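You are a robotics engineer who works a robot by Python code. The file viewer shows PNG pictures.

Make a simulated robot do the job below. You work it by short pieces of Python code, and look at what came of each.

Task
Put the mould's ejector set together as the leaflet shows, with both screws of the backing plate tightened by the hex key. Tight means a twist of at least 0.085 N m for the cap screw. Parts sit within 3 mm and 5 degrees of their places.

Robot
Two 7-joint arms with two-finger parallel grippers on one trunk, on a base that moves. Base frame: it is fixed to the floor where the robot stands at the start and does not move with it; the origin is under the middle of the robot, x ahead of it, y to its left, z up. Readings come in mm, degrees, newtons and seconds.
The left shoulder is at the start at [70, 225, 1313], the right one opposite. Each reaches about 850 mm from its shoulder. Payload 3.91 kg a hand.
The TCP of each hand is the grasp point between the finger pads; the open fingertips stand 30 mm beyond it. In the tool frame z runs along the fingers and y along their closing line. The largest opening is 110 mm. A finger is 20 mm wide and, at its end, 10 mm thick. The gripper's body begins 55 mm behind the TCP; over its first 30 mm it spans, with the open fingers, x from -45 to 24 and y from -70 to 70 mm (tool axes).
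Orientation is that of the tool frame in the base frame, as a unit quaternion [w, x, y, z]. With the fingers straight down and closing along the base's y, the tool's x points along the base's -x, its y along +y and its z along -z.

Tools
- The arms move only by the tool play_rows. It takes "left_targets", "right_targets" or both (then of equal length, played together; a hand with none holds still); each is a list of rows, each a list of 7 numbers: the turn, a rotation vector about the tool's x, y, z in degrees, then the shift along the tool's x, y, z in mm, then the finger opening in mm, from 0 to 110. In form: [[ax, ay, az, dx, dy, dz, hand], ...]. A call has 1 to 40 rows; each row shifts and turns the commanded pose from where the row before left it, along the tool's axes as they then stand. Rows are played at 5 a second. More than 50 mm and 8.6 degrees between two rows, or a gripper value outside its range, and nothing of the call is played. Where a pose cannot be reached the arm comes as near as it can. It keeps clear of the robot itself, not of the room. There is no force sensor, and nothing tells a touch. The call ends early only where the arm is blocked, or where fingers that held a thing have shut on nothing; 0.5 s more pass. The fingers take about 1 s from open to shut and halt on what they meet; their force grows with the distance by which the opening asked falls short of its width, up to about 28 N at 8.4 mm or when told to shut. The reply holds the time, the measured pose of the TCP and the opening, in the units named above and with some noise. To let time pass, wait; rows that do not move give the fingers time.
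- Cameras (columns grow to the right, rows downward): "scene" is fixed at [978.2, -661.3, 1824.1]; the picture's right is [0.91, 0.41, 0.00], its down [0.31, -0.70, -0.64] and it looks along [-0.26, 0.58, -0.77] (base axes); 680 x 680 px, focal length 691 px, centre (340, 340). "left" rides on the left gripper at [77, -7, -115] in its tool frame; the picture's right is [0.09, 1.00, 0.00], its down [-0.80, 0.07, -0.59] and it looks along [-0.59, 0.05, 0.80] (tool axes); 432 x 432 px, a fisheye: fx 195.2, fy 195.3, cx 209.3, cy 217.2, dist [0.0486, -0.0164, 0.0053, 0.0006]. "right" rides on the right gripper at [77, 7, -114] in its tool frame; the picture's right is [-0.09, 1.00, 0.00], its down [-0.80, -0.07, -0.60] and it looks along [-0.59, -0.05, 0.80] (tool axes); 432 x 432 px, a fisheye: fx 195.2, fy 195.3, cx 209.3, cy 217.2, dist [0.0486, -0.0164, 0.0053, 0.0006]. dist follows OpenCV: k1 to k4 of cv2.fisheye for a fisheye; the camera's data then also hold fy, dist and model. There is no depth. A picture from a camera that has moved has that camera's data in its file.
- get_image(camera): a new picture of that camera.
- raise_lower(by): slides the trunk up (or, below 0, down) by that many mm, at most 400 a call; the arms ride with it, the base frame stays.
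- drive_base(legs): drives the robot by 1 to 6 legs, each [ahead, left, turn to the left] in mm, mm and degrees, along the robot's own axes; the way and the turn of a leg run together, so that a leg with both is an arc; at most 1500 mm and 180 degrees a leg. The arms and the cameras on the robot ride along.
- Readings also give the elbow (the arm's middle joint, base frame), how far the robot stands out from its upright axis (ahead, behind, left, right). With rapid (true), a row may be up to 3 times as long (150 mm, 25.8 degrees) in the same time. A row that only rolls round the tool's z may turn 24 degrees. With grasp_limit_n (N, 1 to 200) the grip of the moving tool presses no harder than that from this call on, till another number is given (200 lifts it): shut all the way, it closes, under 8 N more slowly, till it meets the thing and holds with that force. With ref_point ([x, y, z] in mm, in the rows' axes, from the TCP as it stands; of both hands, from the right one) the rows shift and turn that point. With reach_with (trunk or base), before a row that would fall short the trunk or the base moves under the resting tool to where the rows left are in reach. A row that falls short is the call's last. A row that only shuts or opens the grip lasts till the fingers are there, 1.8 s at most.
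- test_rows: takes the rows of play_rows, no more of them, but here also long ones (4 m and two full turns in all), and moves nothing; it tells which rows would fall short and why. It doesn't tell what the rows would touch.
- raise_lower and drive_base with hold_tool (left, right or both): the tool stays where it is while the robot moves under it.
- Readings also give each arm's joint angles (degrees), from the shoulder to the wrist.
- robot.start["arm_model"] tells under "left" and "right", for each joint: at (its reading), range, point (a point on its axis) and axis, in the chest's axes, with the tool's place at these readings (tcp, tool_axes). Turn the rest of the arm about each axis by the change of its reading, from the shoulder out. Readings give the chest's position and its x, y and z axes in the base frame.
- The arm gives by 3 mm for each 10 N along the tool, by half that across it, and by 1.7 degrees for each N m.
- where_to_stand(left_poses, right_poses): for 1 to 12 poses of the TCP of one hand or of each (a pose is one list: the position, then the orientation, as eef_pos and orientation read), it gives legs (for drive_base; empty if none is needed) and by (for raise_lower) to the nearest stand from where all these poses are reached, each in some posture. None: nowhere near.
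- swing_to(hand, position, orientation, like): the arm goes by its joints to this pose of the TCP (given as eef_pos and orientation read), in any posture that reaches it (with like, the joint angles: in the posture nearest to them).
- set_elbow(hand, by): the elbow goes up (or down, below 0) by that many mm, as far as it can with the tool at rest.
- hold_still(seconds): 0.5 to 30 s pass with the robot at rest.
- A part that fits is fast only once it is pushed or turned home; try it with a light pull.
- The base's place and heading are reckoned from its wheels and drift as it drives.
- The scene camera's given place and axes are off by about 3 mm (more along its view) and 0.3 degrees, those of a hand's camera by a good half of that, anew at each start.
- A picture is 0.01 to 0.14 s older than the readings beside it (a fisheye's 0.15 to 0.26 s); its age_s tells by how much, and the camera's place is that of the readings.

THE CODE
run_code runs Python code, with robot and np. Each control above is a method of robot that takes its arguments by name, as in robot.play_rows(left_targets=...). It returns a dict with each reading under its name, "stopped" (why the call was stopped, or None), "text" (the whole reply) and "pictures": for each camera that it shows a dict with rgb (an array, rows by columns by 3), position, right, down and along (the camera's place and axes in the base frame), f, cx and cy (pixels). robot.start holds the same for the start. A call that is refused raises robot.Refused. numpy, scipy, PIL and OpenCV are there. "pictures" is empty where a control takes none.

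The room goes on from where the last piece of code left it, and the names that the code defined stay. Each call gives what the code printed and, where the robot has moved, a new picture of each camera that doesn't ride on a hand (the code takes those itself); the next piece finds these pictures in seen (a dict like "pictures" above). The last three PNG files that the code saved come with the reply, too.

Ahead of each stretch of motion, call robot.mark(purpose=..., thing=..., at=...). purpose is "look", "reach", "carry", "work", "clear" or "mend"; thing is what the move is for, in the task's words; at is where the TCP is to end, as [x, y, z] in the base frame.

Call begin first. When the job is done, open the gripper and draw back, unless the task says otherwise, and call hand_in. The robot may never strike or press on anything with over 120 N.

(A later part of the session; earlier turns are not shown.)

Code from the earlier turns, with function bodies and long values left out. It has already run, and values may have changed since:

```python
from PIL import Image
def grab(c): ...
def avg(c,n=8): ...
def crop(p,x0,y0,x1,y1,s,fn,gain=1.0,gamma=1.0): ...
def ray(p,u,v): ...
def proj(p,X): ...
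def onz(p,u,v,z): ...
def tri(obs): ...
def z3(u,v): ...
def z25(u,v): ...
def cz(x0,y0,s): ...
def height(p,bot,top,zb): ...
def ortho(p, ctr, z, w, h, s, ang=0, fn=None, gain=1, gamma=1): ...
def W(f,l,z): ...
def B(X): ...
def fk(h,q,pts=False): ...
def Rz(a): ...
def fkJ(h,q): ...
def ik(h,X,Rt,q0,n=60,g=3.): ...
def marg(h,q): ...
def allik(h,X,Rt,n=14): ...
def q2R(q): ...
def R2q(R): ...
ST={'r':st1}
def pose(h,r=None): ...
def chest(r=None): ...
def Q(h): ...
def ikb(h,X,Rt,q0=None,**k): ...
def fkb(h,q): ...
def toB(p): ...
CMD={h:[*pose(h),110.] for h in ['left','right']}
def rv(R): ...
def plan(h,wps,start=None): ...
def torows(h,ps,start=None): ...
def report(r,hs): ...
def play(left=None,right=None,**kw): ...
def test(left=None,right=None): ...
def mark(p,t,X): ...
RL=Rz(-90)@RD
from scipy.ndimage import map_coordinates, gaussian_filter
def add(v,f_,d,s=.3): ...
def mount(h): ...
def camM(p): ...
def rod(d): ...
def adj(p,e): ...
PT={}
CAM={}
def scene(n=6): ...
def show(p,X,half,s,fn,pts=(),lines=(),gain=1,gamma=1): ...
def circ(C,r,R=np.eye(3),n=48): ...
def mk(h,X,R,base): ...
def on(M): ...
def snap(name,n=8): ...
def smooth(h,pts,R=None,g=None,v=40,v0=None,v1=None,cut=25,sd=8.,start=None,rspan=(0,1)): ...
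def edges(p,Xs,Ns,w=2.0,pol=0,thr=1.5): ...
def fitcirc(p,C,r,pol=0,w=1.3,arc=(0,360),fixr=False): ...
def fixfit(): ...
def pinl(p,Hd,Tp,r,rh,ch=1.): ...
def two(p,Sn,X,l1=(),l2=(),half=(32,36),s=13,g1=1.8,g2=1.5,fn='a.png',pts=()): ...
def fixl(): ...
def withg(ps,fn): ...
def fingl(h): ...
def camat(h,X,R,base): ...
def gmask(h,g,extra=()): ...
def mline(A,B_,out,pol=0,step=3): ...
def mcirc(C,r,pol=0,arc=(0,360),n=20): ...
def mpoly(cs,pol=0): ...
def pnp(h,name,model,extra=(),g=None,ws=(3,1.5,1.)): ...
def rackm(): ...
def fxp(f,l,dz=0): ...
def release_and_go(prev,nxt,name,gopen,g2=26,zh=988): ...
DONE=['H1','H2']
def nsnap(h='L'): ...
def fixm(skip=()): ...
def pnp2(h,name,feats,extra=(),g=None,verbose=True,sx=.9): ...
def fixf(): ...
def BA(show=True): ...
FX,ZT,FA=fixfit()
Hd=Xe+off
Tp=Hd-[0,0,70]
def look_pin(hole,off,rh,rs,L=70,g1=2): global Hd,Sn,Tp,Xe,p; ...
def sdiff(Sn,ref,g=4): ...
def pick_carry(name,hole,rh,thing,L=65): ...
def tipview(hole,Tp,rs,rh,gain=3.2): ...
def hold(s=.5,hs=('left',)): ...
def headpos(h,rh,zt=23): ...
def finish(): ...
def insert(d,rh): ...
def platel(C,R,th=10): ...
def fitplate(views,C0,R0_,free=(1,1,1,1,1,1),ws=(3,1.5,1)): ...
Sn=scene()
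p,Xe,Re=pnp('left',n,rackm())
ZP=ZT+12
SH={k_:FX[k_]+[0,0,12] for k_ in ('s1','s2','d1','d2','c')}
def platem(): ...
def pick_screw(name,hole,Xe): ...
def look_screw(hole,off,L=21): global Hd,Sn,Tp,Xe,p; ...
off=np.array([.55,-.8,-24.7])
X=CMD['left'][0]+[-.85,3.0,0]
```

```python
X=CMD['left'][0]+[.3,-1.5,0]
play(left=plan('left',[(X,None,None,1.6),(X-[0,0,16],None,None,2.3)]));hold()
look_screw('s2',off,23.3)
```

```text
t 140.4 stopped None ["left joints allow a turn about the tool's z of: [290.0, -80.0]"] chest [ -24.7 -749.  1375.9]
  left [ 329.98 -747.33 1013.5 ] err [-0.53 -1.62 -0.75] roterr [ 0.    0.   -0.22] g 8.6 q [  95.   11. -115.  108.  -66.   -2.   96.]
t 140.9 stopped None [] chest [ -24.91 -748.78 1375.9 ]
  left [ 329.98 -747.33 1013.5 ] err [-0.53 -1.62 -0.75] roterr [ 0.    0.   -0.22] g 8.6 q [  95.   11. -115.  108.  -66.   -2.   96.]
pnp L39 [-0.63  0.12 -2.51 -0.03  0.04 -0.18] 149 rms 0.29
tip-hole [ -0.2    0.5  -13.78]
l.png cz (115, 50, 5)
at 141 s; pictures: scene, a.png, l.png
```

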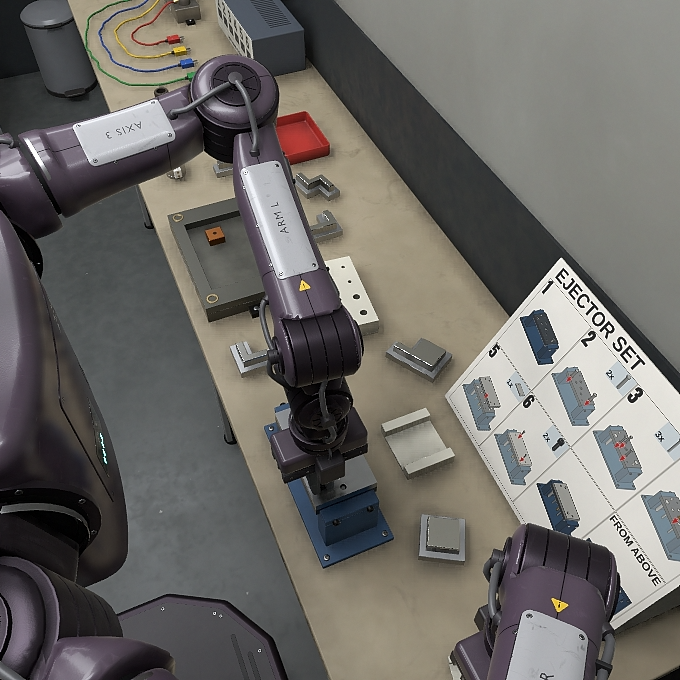

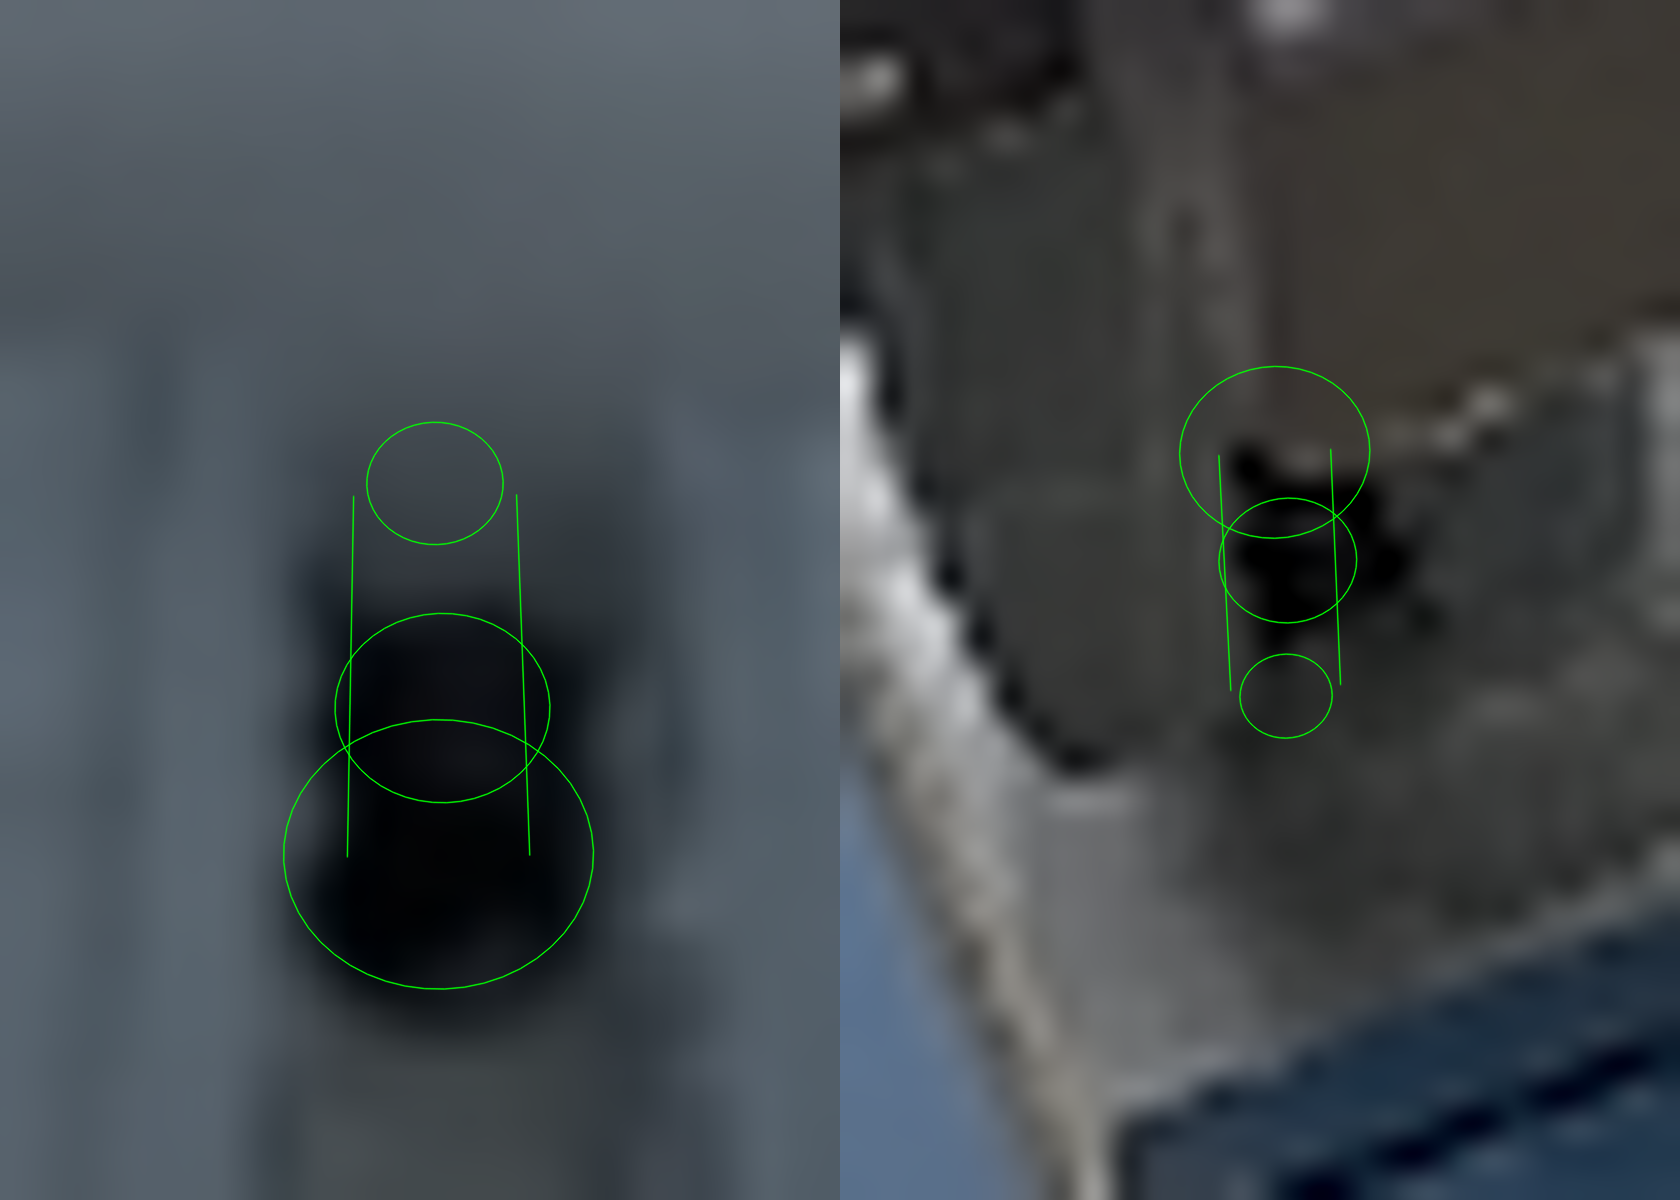

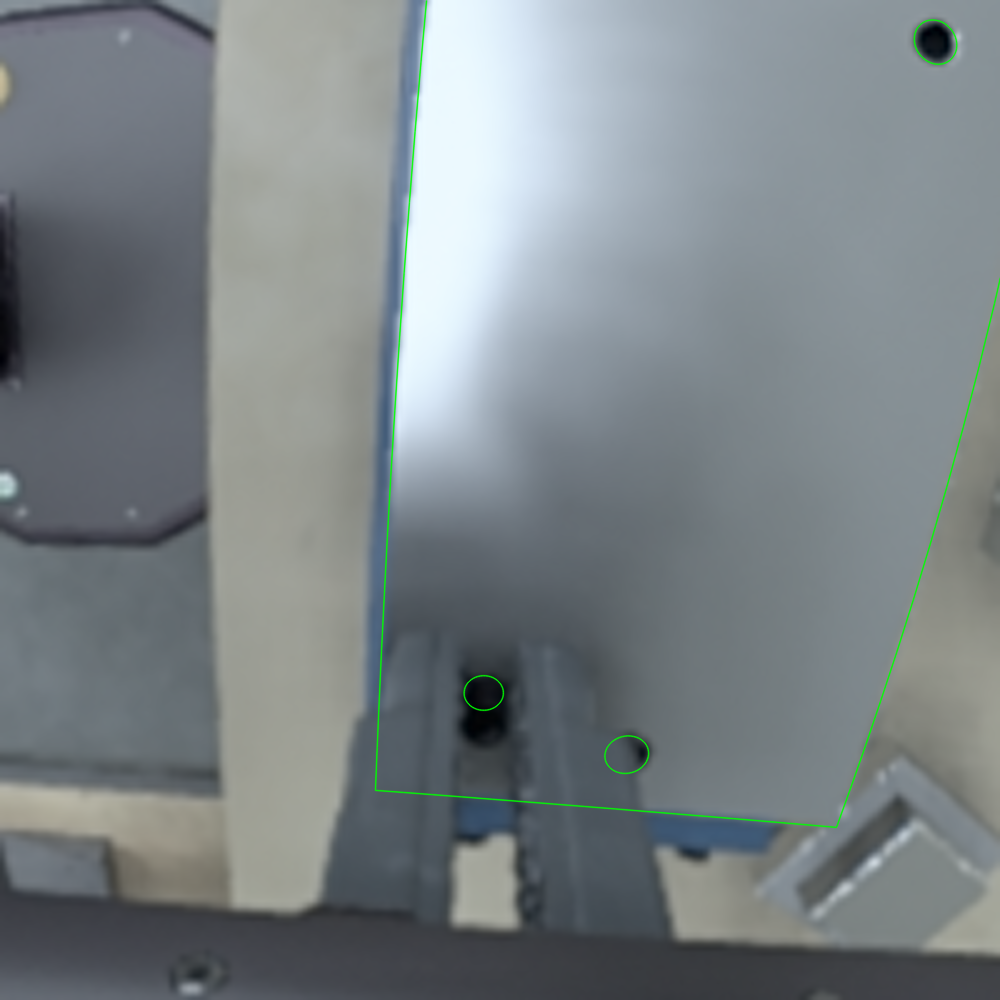

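```python
X=CMD['left'][0].copy();a=p
play(left=plan('left',[(X-[0,0,2.5],None,None,1.3)]));hold()
look_screw('s2',off,23.3)
Image.fromarray(np.hstack([show(q,(211,188),(12,18),24,None,gain=3.5,gamma=.7) for q in (CAM['L38'],a,p)])).save('b.png')
```

```text
t 141.5 stopped None ["left joints allow a turn about the tool's z of: [290.0, -80.0]"] chest [ -24.   -747.26 1375.3 ]
  left [ 329.98 -747.33 1013.5 ] err [-0.53 -1.62  1.75] roterr [ 0.    0.   -0.22] g 8.6 q [  95.   11. -115.  108.  -66.   -2.   96.]
t 142.0 stopped None [] chest [ -24.07 -747.19 1375.2 ]
  left [ 330.05 -747.4  1013.5 ] err [-0.46 -1.7   1.75] roterr [ 0.21  0.08 -0.12] g 8.6 q [  95.   10. -115.  108.  -66.   -2.   96.]
pnp L40 [-0.62  0.11 -0.07 -0.02  0.04 -0.21] 148 rms 0.27
tip-hole [ -0.2    0.48 -13.84]
l.png cz (115, 50, 5)
at 142 s; pictures: scene, a.png, l.png, b.png
```

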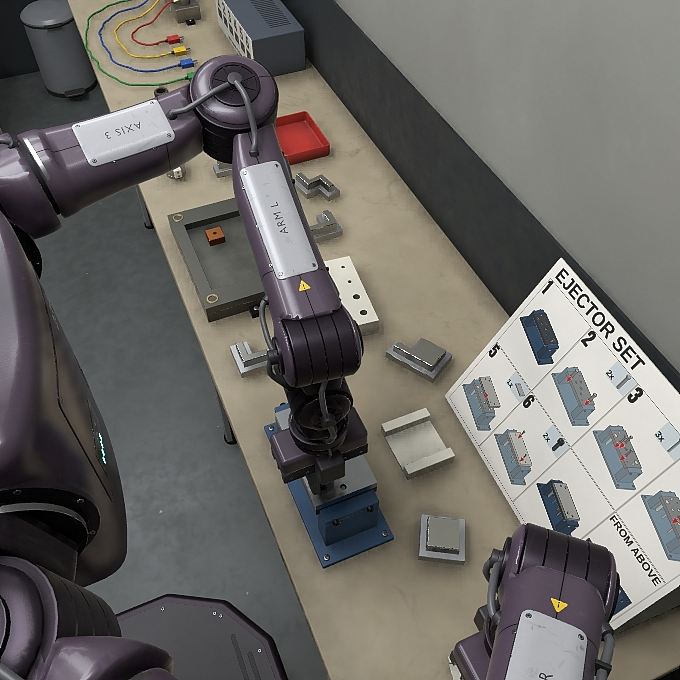

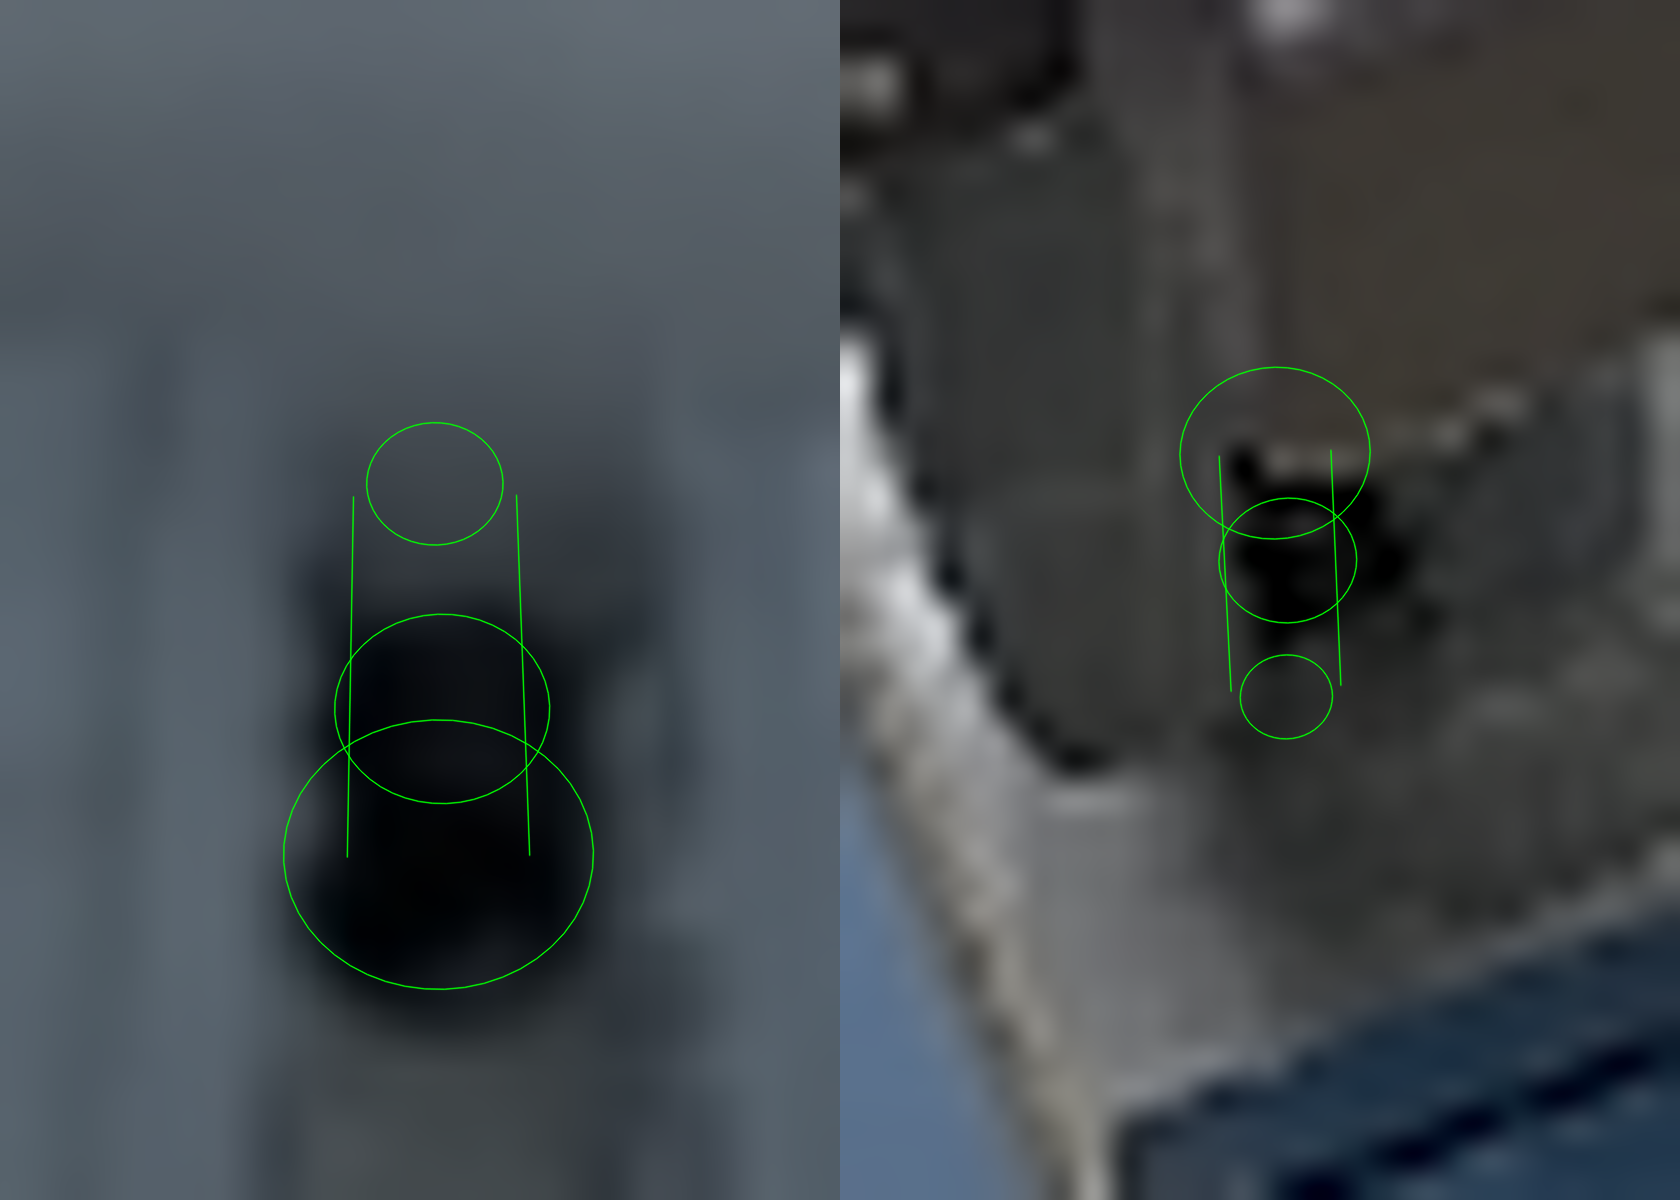

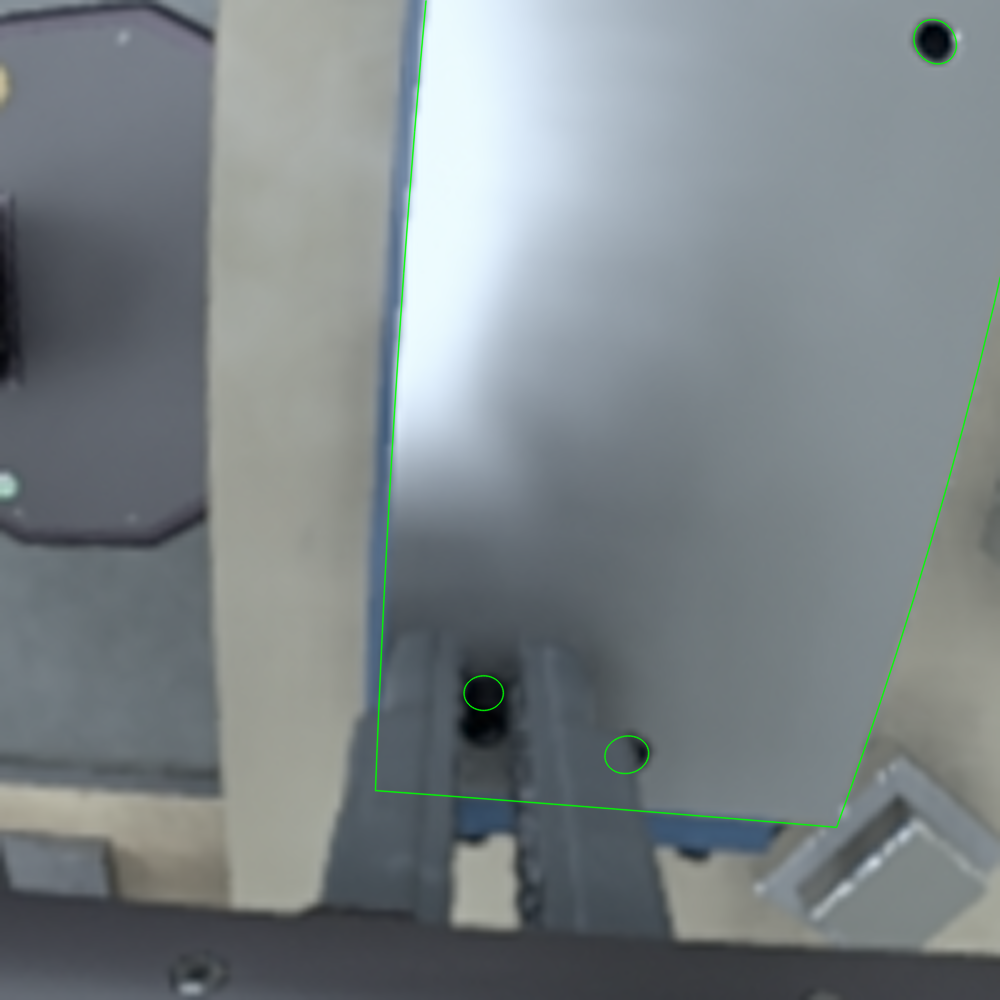

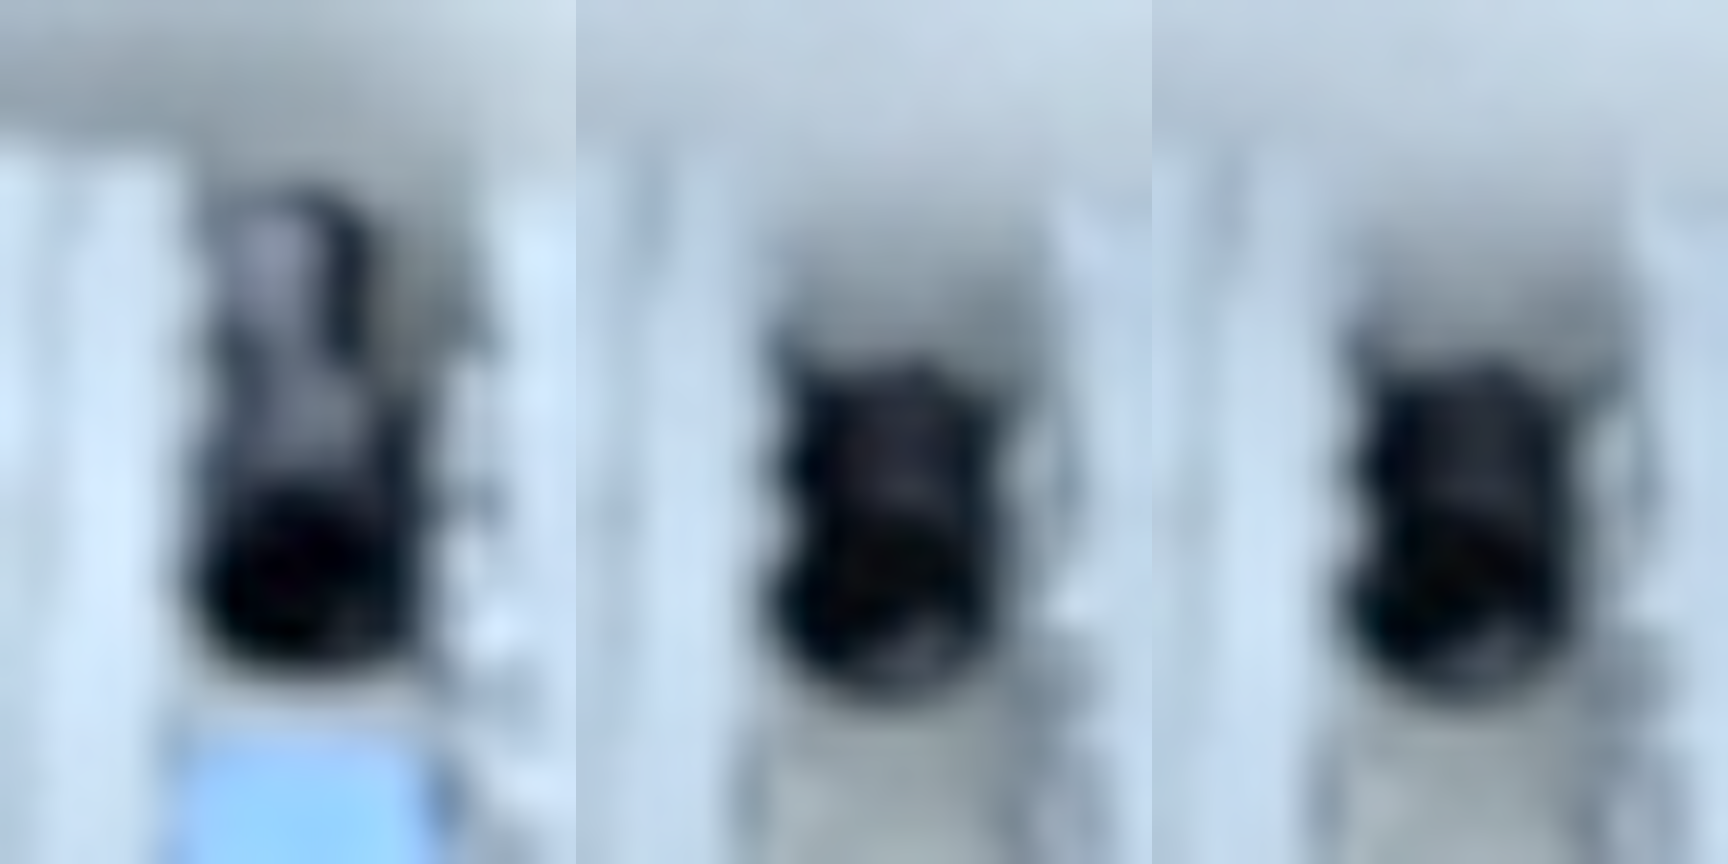

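```python
def twist(h,ang,dz=0,ref=(0,0),step=22,g=None,start=None,dxy=(0,0)):
    """turn by ang about tool z (cw from above) round the point ref (tool xy)"""
    X0,R0_,g0=start or CMD[h];n=int(np.ceil(abs(ang)/step));rf=np.array([ref[0],ref[1],0.]);A=X0+R0_@rf;o=[]
    for i in range(1,n+1):
        R=R0_@Rz(ang*i/n);o.append((A-R@rf+np.array([dxy[0],dxy[1],dz])*i/n,R,g0 if g is None else g))
    return o
try: test(left=twist('left',270,0,(-1.5,0)))
except Exception as e: print(e)
mark('work','cap screw',CMD['left'][0])
ps=plan('left',[(CMD['left'][0]+[0,0,.7],None,None,1)])
ps+=twist('left',180,0,(-1.5,0),step=8.4,start=ps[-1])
play(left=ps,grasp_limit_n=10);hold()
n=nsnap();Sn=scene()
p,Xe,Re=pnp('left',n,platem(),[(-4,4,-4,4,20,40)],ws=(3,1.5,1));print(Xe-SH['s2'])
show(p,(215,150),110,6,'l.png',[PT['b3'],PT['b4']],platel(SH['c'],Rz(FA))[:5],gamma=.7);
```

```text
every row is in reach
t 147.2 stopped None ["left joints allow a turn about the tool's z of: [110.0, -260.0]"] chest [ -24.39 -750.08 1378.  ]
  left [ 329.37 -750.06 1012.3 ] err [-1.13 -1.36 -0.15] roterr [ 0.02  0.26 -0.37] g 8.6 q [ 115.   -3. -134.  110.  -40.    9.  -72.]
t 147.7 stopped None [] chest [ -24.61 -750.14 1378.  ]
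  left [ 329.45 -749.99 1012.3 ] err [-1.06 -1.29 -0.15] roterr [ 0.13  0.3  -0.37] g 8.6 q [ 115.   -3. -134.  110.  -40.    9.  -73.]
pnp L41 [-0.06  0.01 -0.02  0.    0.02 -0.08] 52 rms 0.16
[-0.19 -1.82 34.91]
l.png cz (105, 40, 6)
at 148 s; pictures: scene, l.png
```

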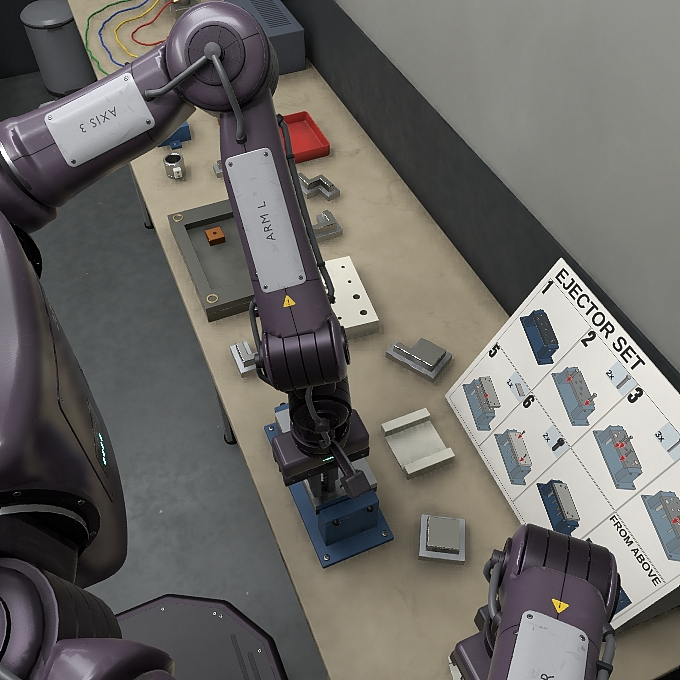

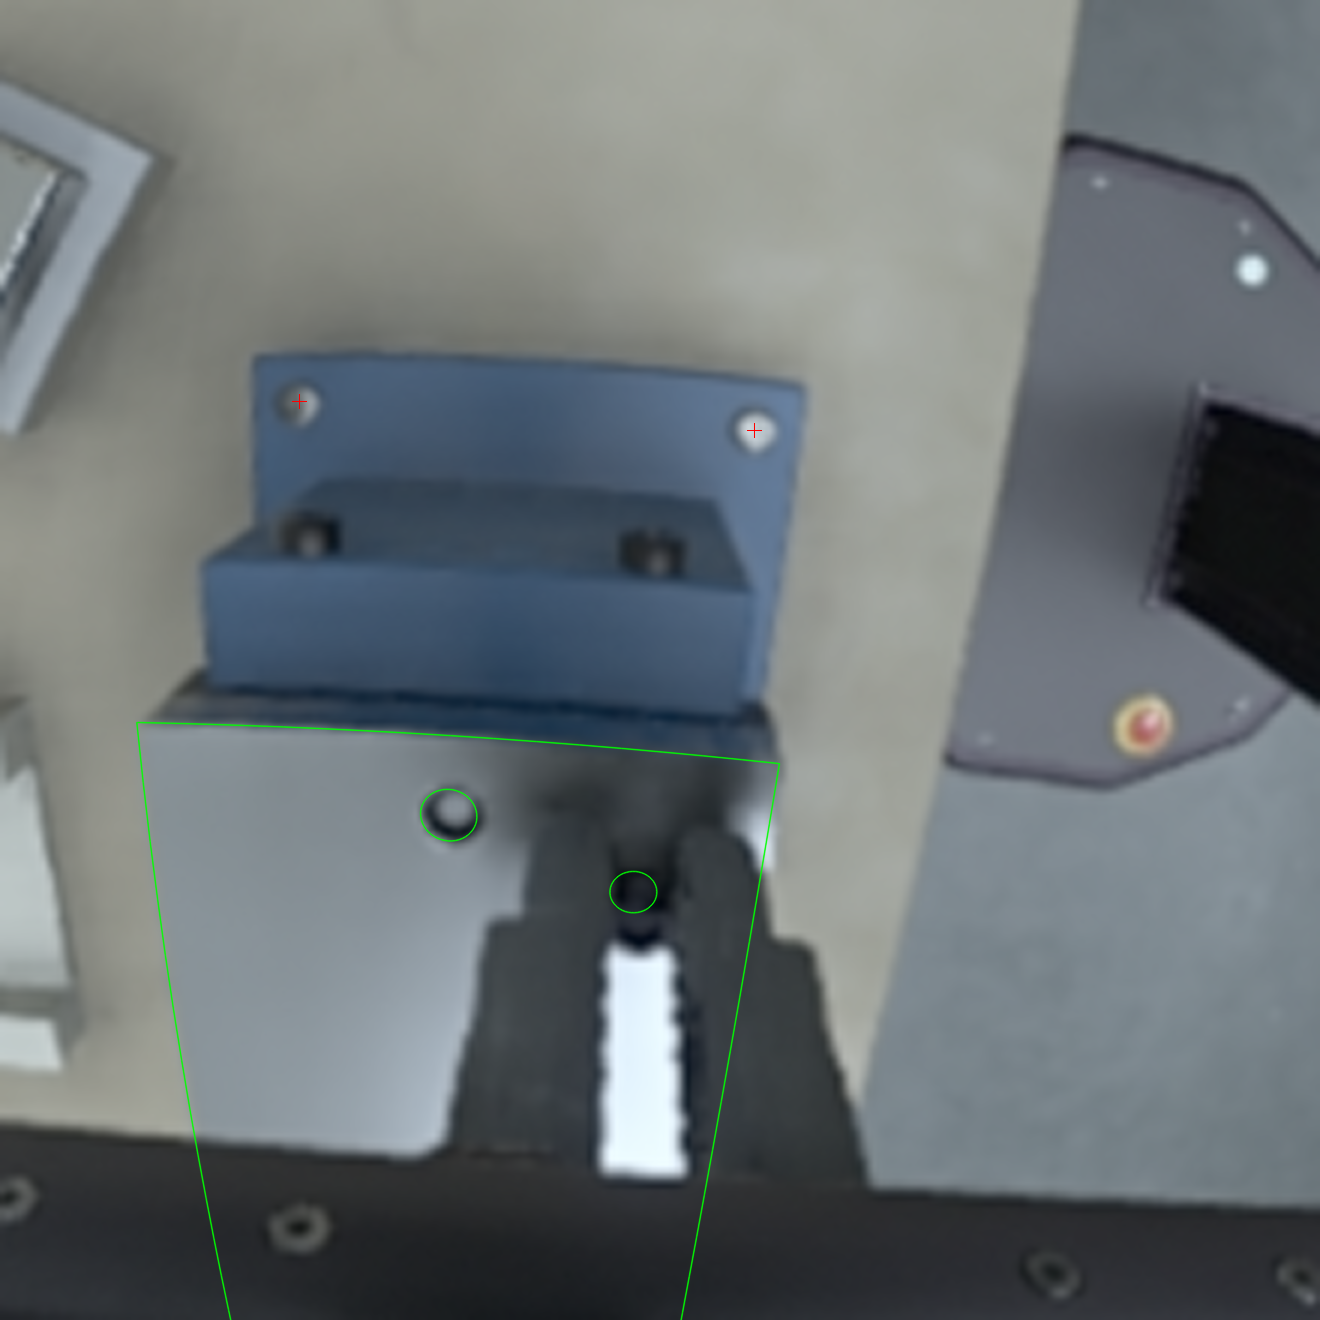

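```python
ps=twist('left',96,-.3,(0,0),step=20)
play(left=ps);hold()
a=CAM[nsnap()]
play(left=plan('left',[(CMD['left'][0]+[0,0,3],None,None,1.5)]));hold()
n=nsnap();p=CAM[n];Sn=scene()
Image.fromarray(np.hstack([show(q,(211,188),(12,18),18,None,gain=2.5,gamma=.7) for q in (CAM['L40'],CAM['L41'],a,p)])).save('b.png')
show(p,(215,150),110,6,'l.png',[PT['b3'],PT['b4']],platel(SH['c'],Rz(FA))[:5],gamma=.7);
```

```text
t 149.2 stopped None ["left joints allow a turn about the tool's z of: [10.0, -360.0]"] chest [ -25.96 -748.53 1377.  ]
  left [ 328.27 -747.54 1010.6 ] err [-2.23  1.16 -1.55] roterr [-0.2   0.62 -0.19] g 8.6 q [ 119.   -8. -139.  111.  -32.   12. -165.]
t 149.7 stopped None [] chest [ -26.11 -748.66 1377.  ]
  left [ 328.27 -747.54 1010.6 ] err [-2.23  1.16 -1.55] roterr [-0.2   0.62 -0.19] g 8.6 q [ 119.   -8. -139.  111.  -32.   12. -165.]
t 150.2 stopped None ["left joints allow a turn about the tool's z of: [10.0, -360.0]"] chest [ -24.43 -749.3  1377.5 ]
  left [ 328.34 -747.61 1010.6 ] err [-2.17  1.09 -4.55] roterr [-0.05  0.67 -0.19] g 8.6 q [ 119.   -8. -139.  112.  -32.   12. -165.]
t 150.7 stopped None [] chest [ -24.42 -749.02 1377.7 ]
  left [ 328.34 -747.61 1010.6 ] err [-2.17  1.09 -4.55] roterr [-0.1   0.56 -0.19] g 8.6 q [ 119.   -8. -139.  111.  -32.   12. -164.]
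l.png cz (105, 40, 6)
at 151 s; pictures: scene, b.png, l.png
```

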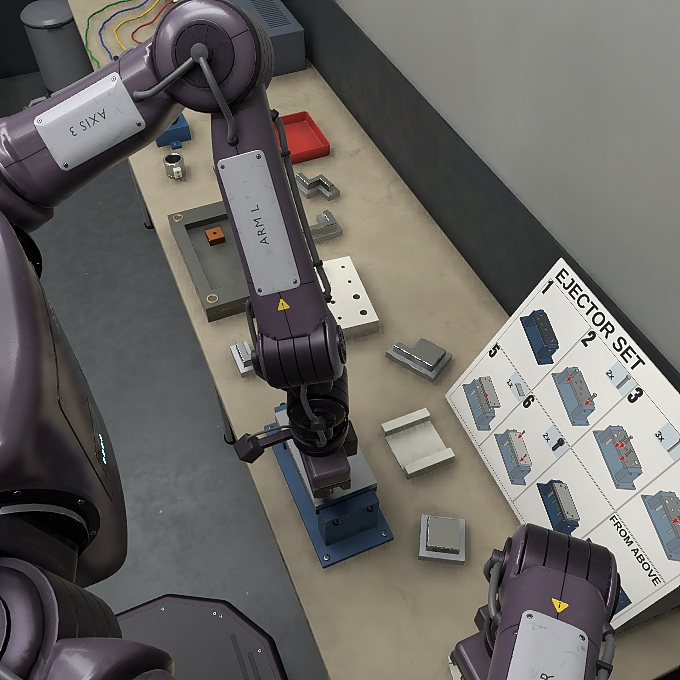

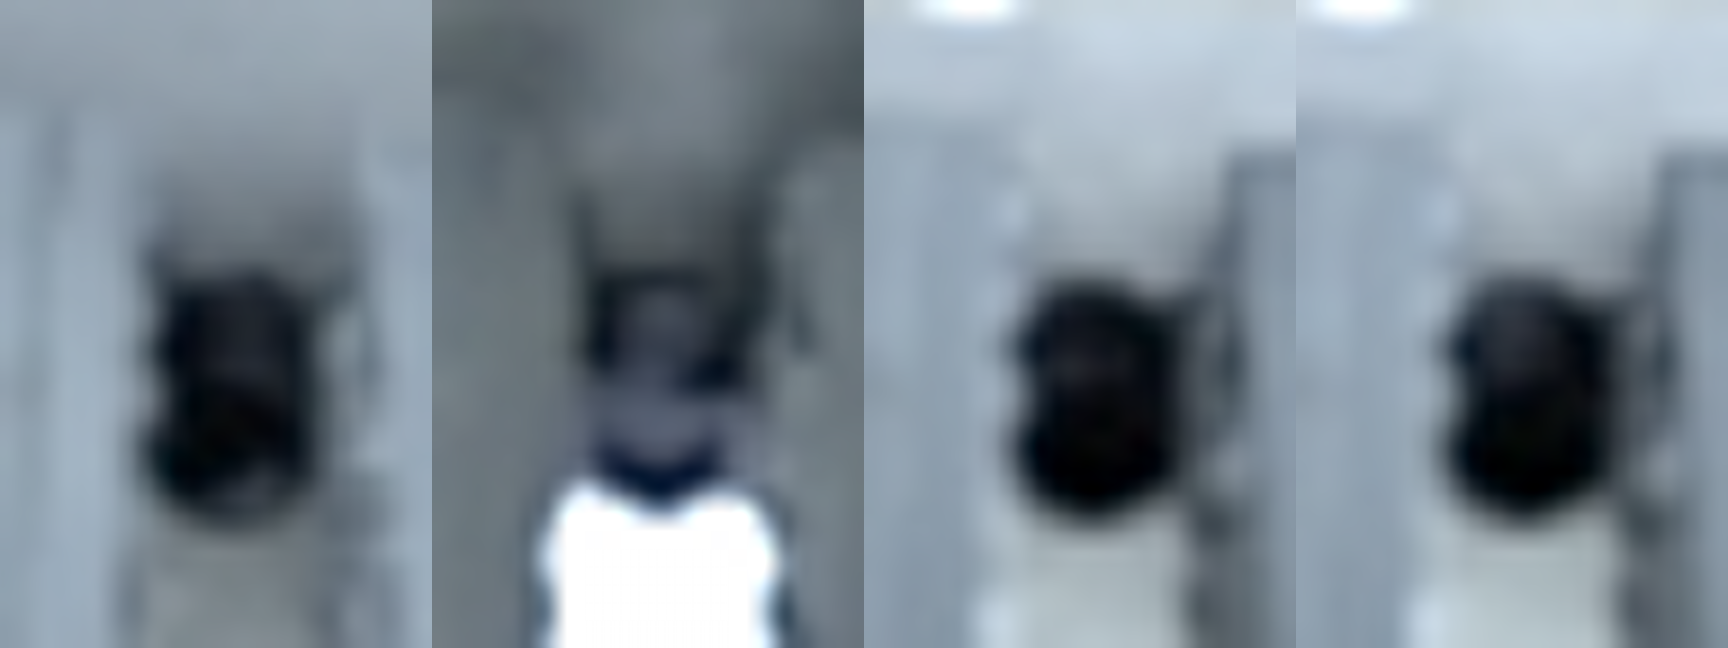

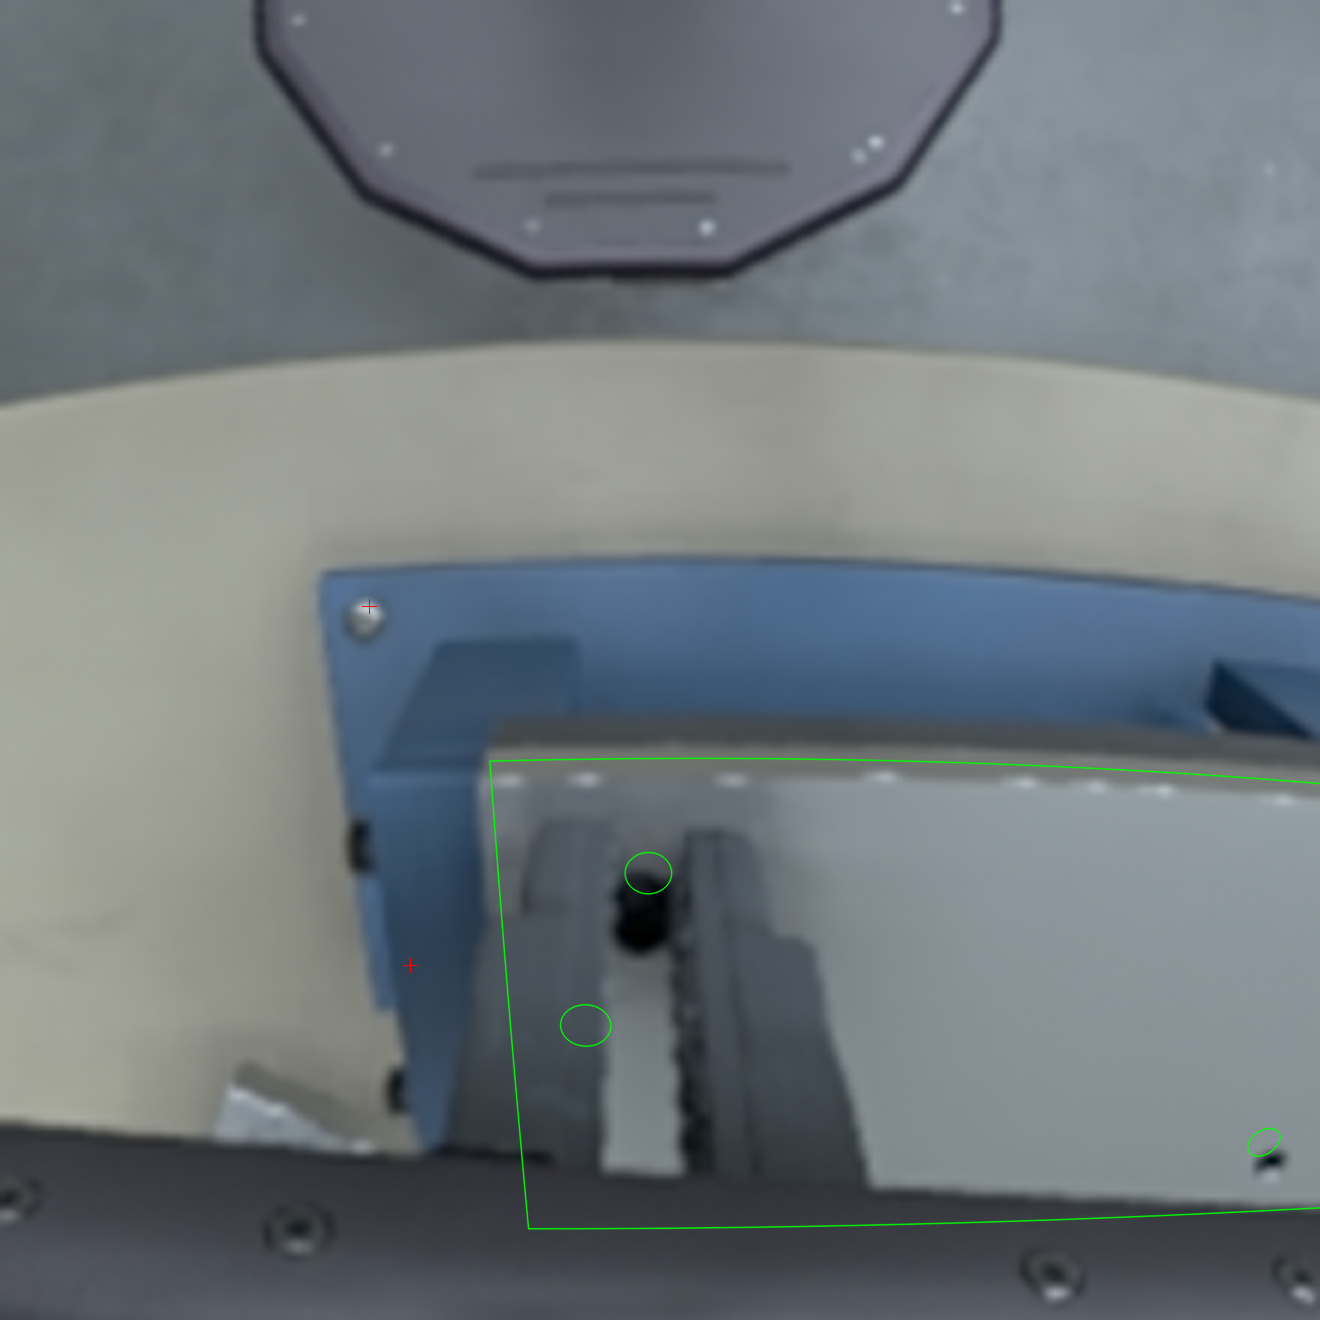

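```python
def screwlen(p):
    pr=p['rgb'][165:215,210:213].mean((1,2));f_=np.interp(np.arange(0,49,.05),np.arange(50),pr);i=f_[300:700].argmin()+300;lo=f_[i]
    dark=np.median(f_[i-60:i+20])
    b1=i
    hi=f_[760:800].mean()
    while f_[b1]<(lo+hi)/2: b1+=1
    hi=f_[300:340].mean();a1=340
    while f_[a1]>(f_[440:500].min()+hi)/2: a1+=1
    return 165+a1*.05,165+b1*.05,(b1-a1)*.05
print(screwlen(CAM['L40']),screwlen(p))
def finger_stroke(XY,z,back=358,fwd=358,dz=-.8):
    X=np.r_[XY,z]
    ps=plan('left',[(X,None,16,4)])+[]
    ps+=[ps[-1]]
    ps+=twist('left',-back,0,step=23.9,start=ps[-1])
    ps+=[(ps[-1][0],ps[-1][1],16),(ps[-1][0],ps[-1][1],0)]
    play(left=ps,grasp_limit_n=8)
    assert 7.5<ST['r']['left_grip_width']<9.6
    play(left=twist('left',fwd,dz,step=23.9))
finger_stroke((330.4,-747.4),1012.3)
n=nsnap();a=p;p=CAM[n];print(screwlen(p))
Image.fromarray(np.hstack([show(q,(211,188),(12,18),18,None,gain=2.5,gamma=.7) for q in (a,p)])).save('b.png')
```

```text
(184.5, np.float64(198.9), np.float64(14.4)) (184.7, np.float64(198.9), np.float64(14.200000000000001))
t 155.8 stopped None ["left joints allow a turn about the tool's z of: [360.0, 0.0]"] chest [ -25.6  -748.33 1376.5 ]
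  left [ 329.65 -748.45 1012.2 ] err [-0.75 -1.05 -0.1 ] roterr [ 0.11  0.2  -0.04] g 8.9 q [  85.   14. -104.  105.  -77.   -9.  173.]
t 159.4 stopped None ["left joints allow a turn about the tool's z of: [10.0, -360.0]"] chest [ -23.9 -748.4 1376.4]
  left [ 331.87 -747.9  1011.3 ] err [ 1.47 -0.5  -0.2 ] roterr [-0.1  -0.2   0.03] g 8.9 q [ 119.   -7. -139.  111.  -33.   11. -165.]
(182.0, np.float64(195.05), np.float64(13.05))
at 159 s; pictures: scene, b.png
```

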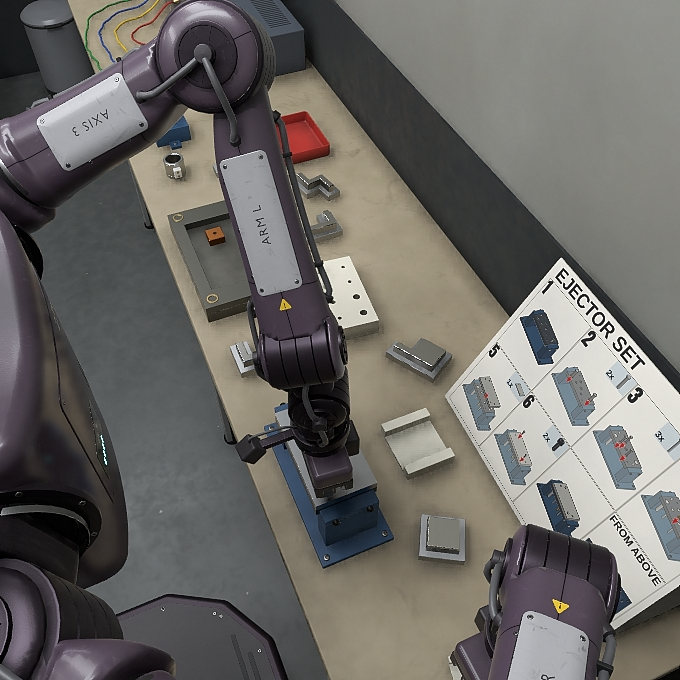

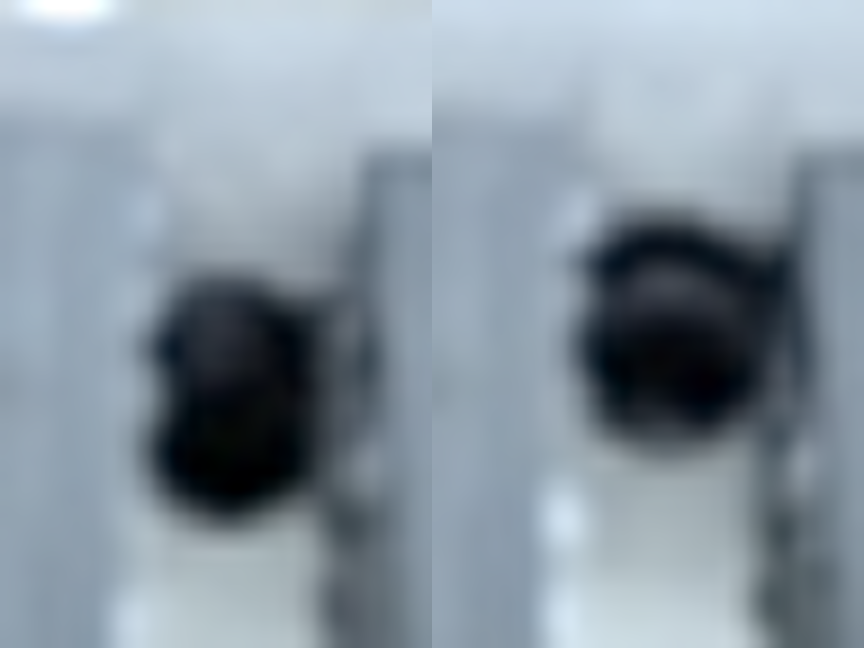

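```python
hold();n=nsnap()
def headh(p,hole):
    zs=np.arange(3,14,.1);d=SH[hole]-p['position'];az=np.degrees(np.arctan2(d[1],d[0]));sc=[]
    g=p['rgb'].mean(-1);a=np.radians(np.linspace(az-45,az+45,15));O_=np.c_[np.cos(a),np.sin(a),0*a]
    for z in zs:
        u1=proj(p,SH[hole]+[0,0,z]+O_*4.75);u0=proj(p,SH[hole]+[0,0,z]+O_*3.75)
        sc.append(np.mean(map_coordinates(g,u1.T[::-1],order=3)-map_coordinates(g,u0.T[::-1],order=3)))
    return round(zs[np.argmax(sc)],1)
ims=[]
for k_ in ['L40','L42',n]:
    p,Xe,Re=pnp('left',k_,platem(),[(-4,4,-4,4,20,40)],g=8.8,ws=(3,1.5,1));hh=headh(p,'s2');print(k_,Xe-SH['s2'],hh)
    ims.append(show(p,(211,180),(16,24),16,None,[],platel(SH['c'],Rz(FA))[:5]+[circ(SH['s2']+[0,0,hh],4.25),circ(SH['s2']+[0,0,hh-5],4.25)],gain=1.8,gamma=.7))
Image.fromarray(np.hstack(ims)).save('b.png')
```

```text
t 159.9 stopped None [] chest [ -23.99 -748.75 1376.4 ]
  left [ 331.87 -747.9  1011.3 ] err [ 1.47 -0.5  -0.2 ] roterr [-0.1  -0.2  -0.08] g 8.8 q [ 119.   -7. -139.  111.  -33.   10. -165.]
pnp L40 [-0.62  0.11 -0.07 -0.01  0.03 -0.21] 148 rms 0.27
L40 [-0.75  1.28 34.16] 11.3
pnp L42 [-0.31  1.06 -2.41 -0.01  0.02 -0.04] 102 rms 0.31
L42 [-0.44 -0.76 32.22] 10.3
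pnp L45 [ 3.19 -0.36 -2.27 -0.01 -0.09 -0.1 ] 105 rms 0.32
L45 [ 2.95 -0.89 31.71] 9.2
at 160 s; pictures: scene, b.png
```

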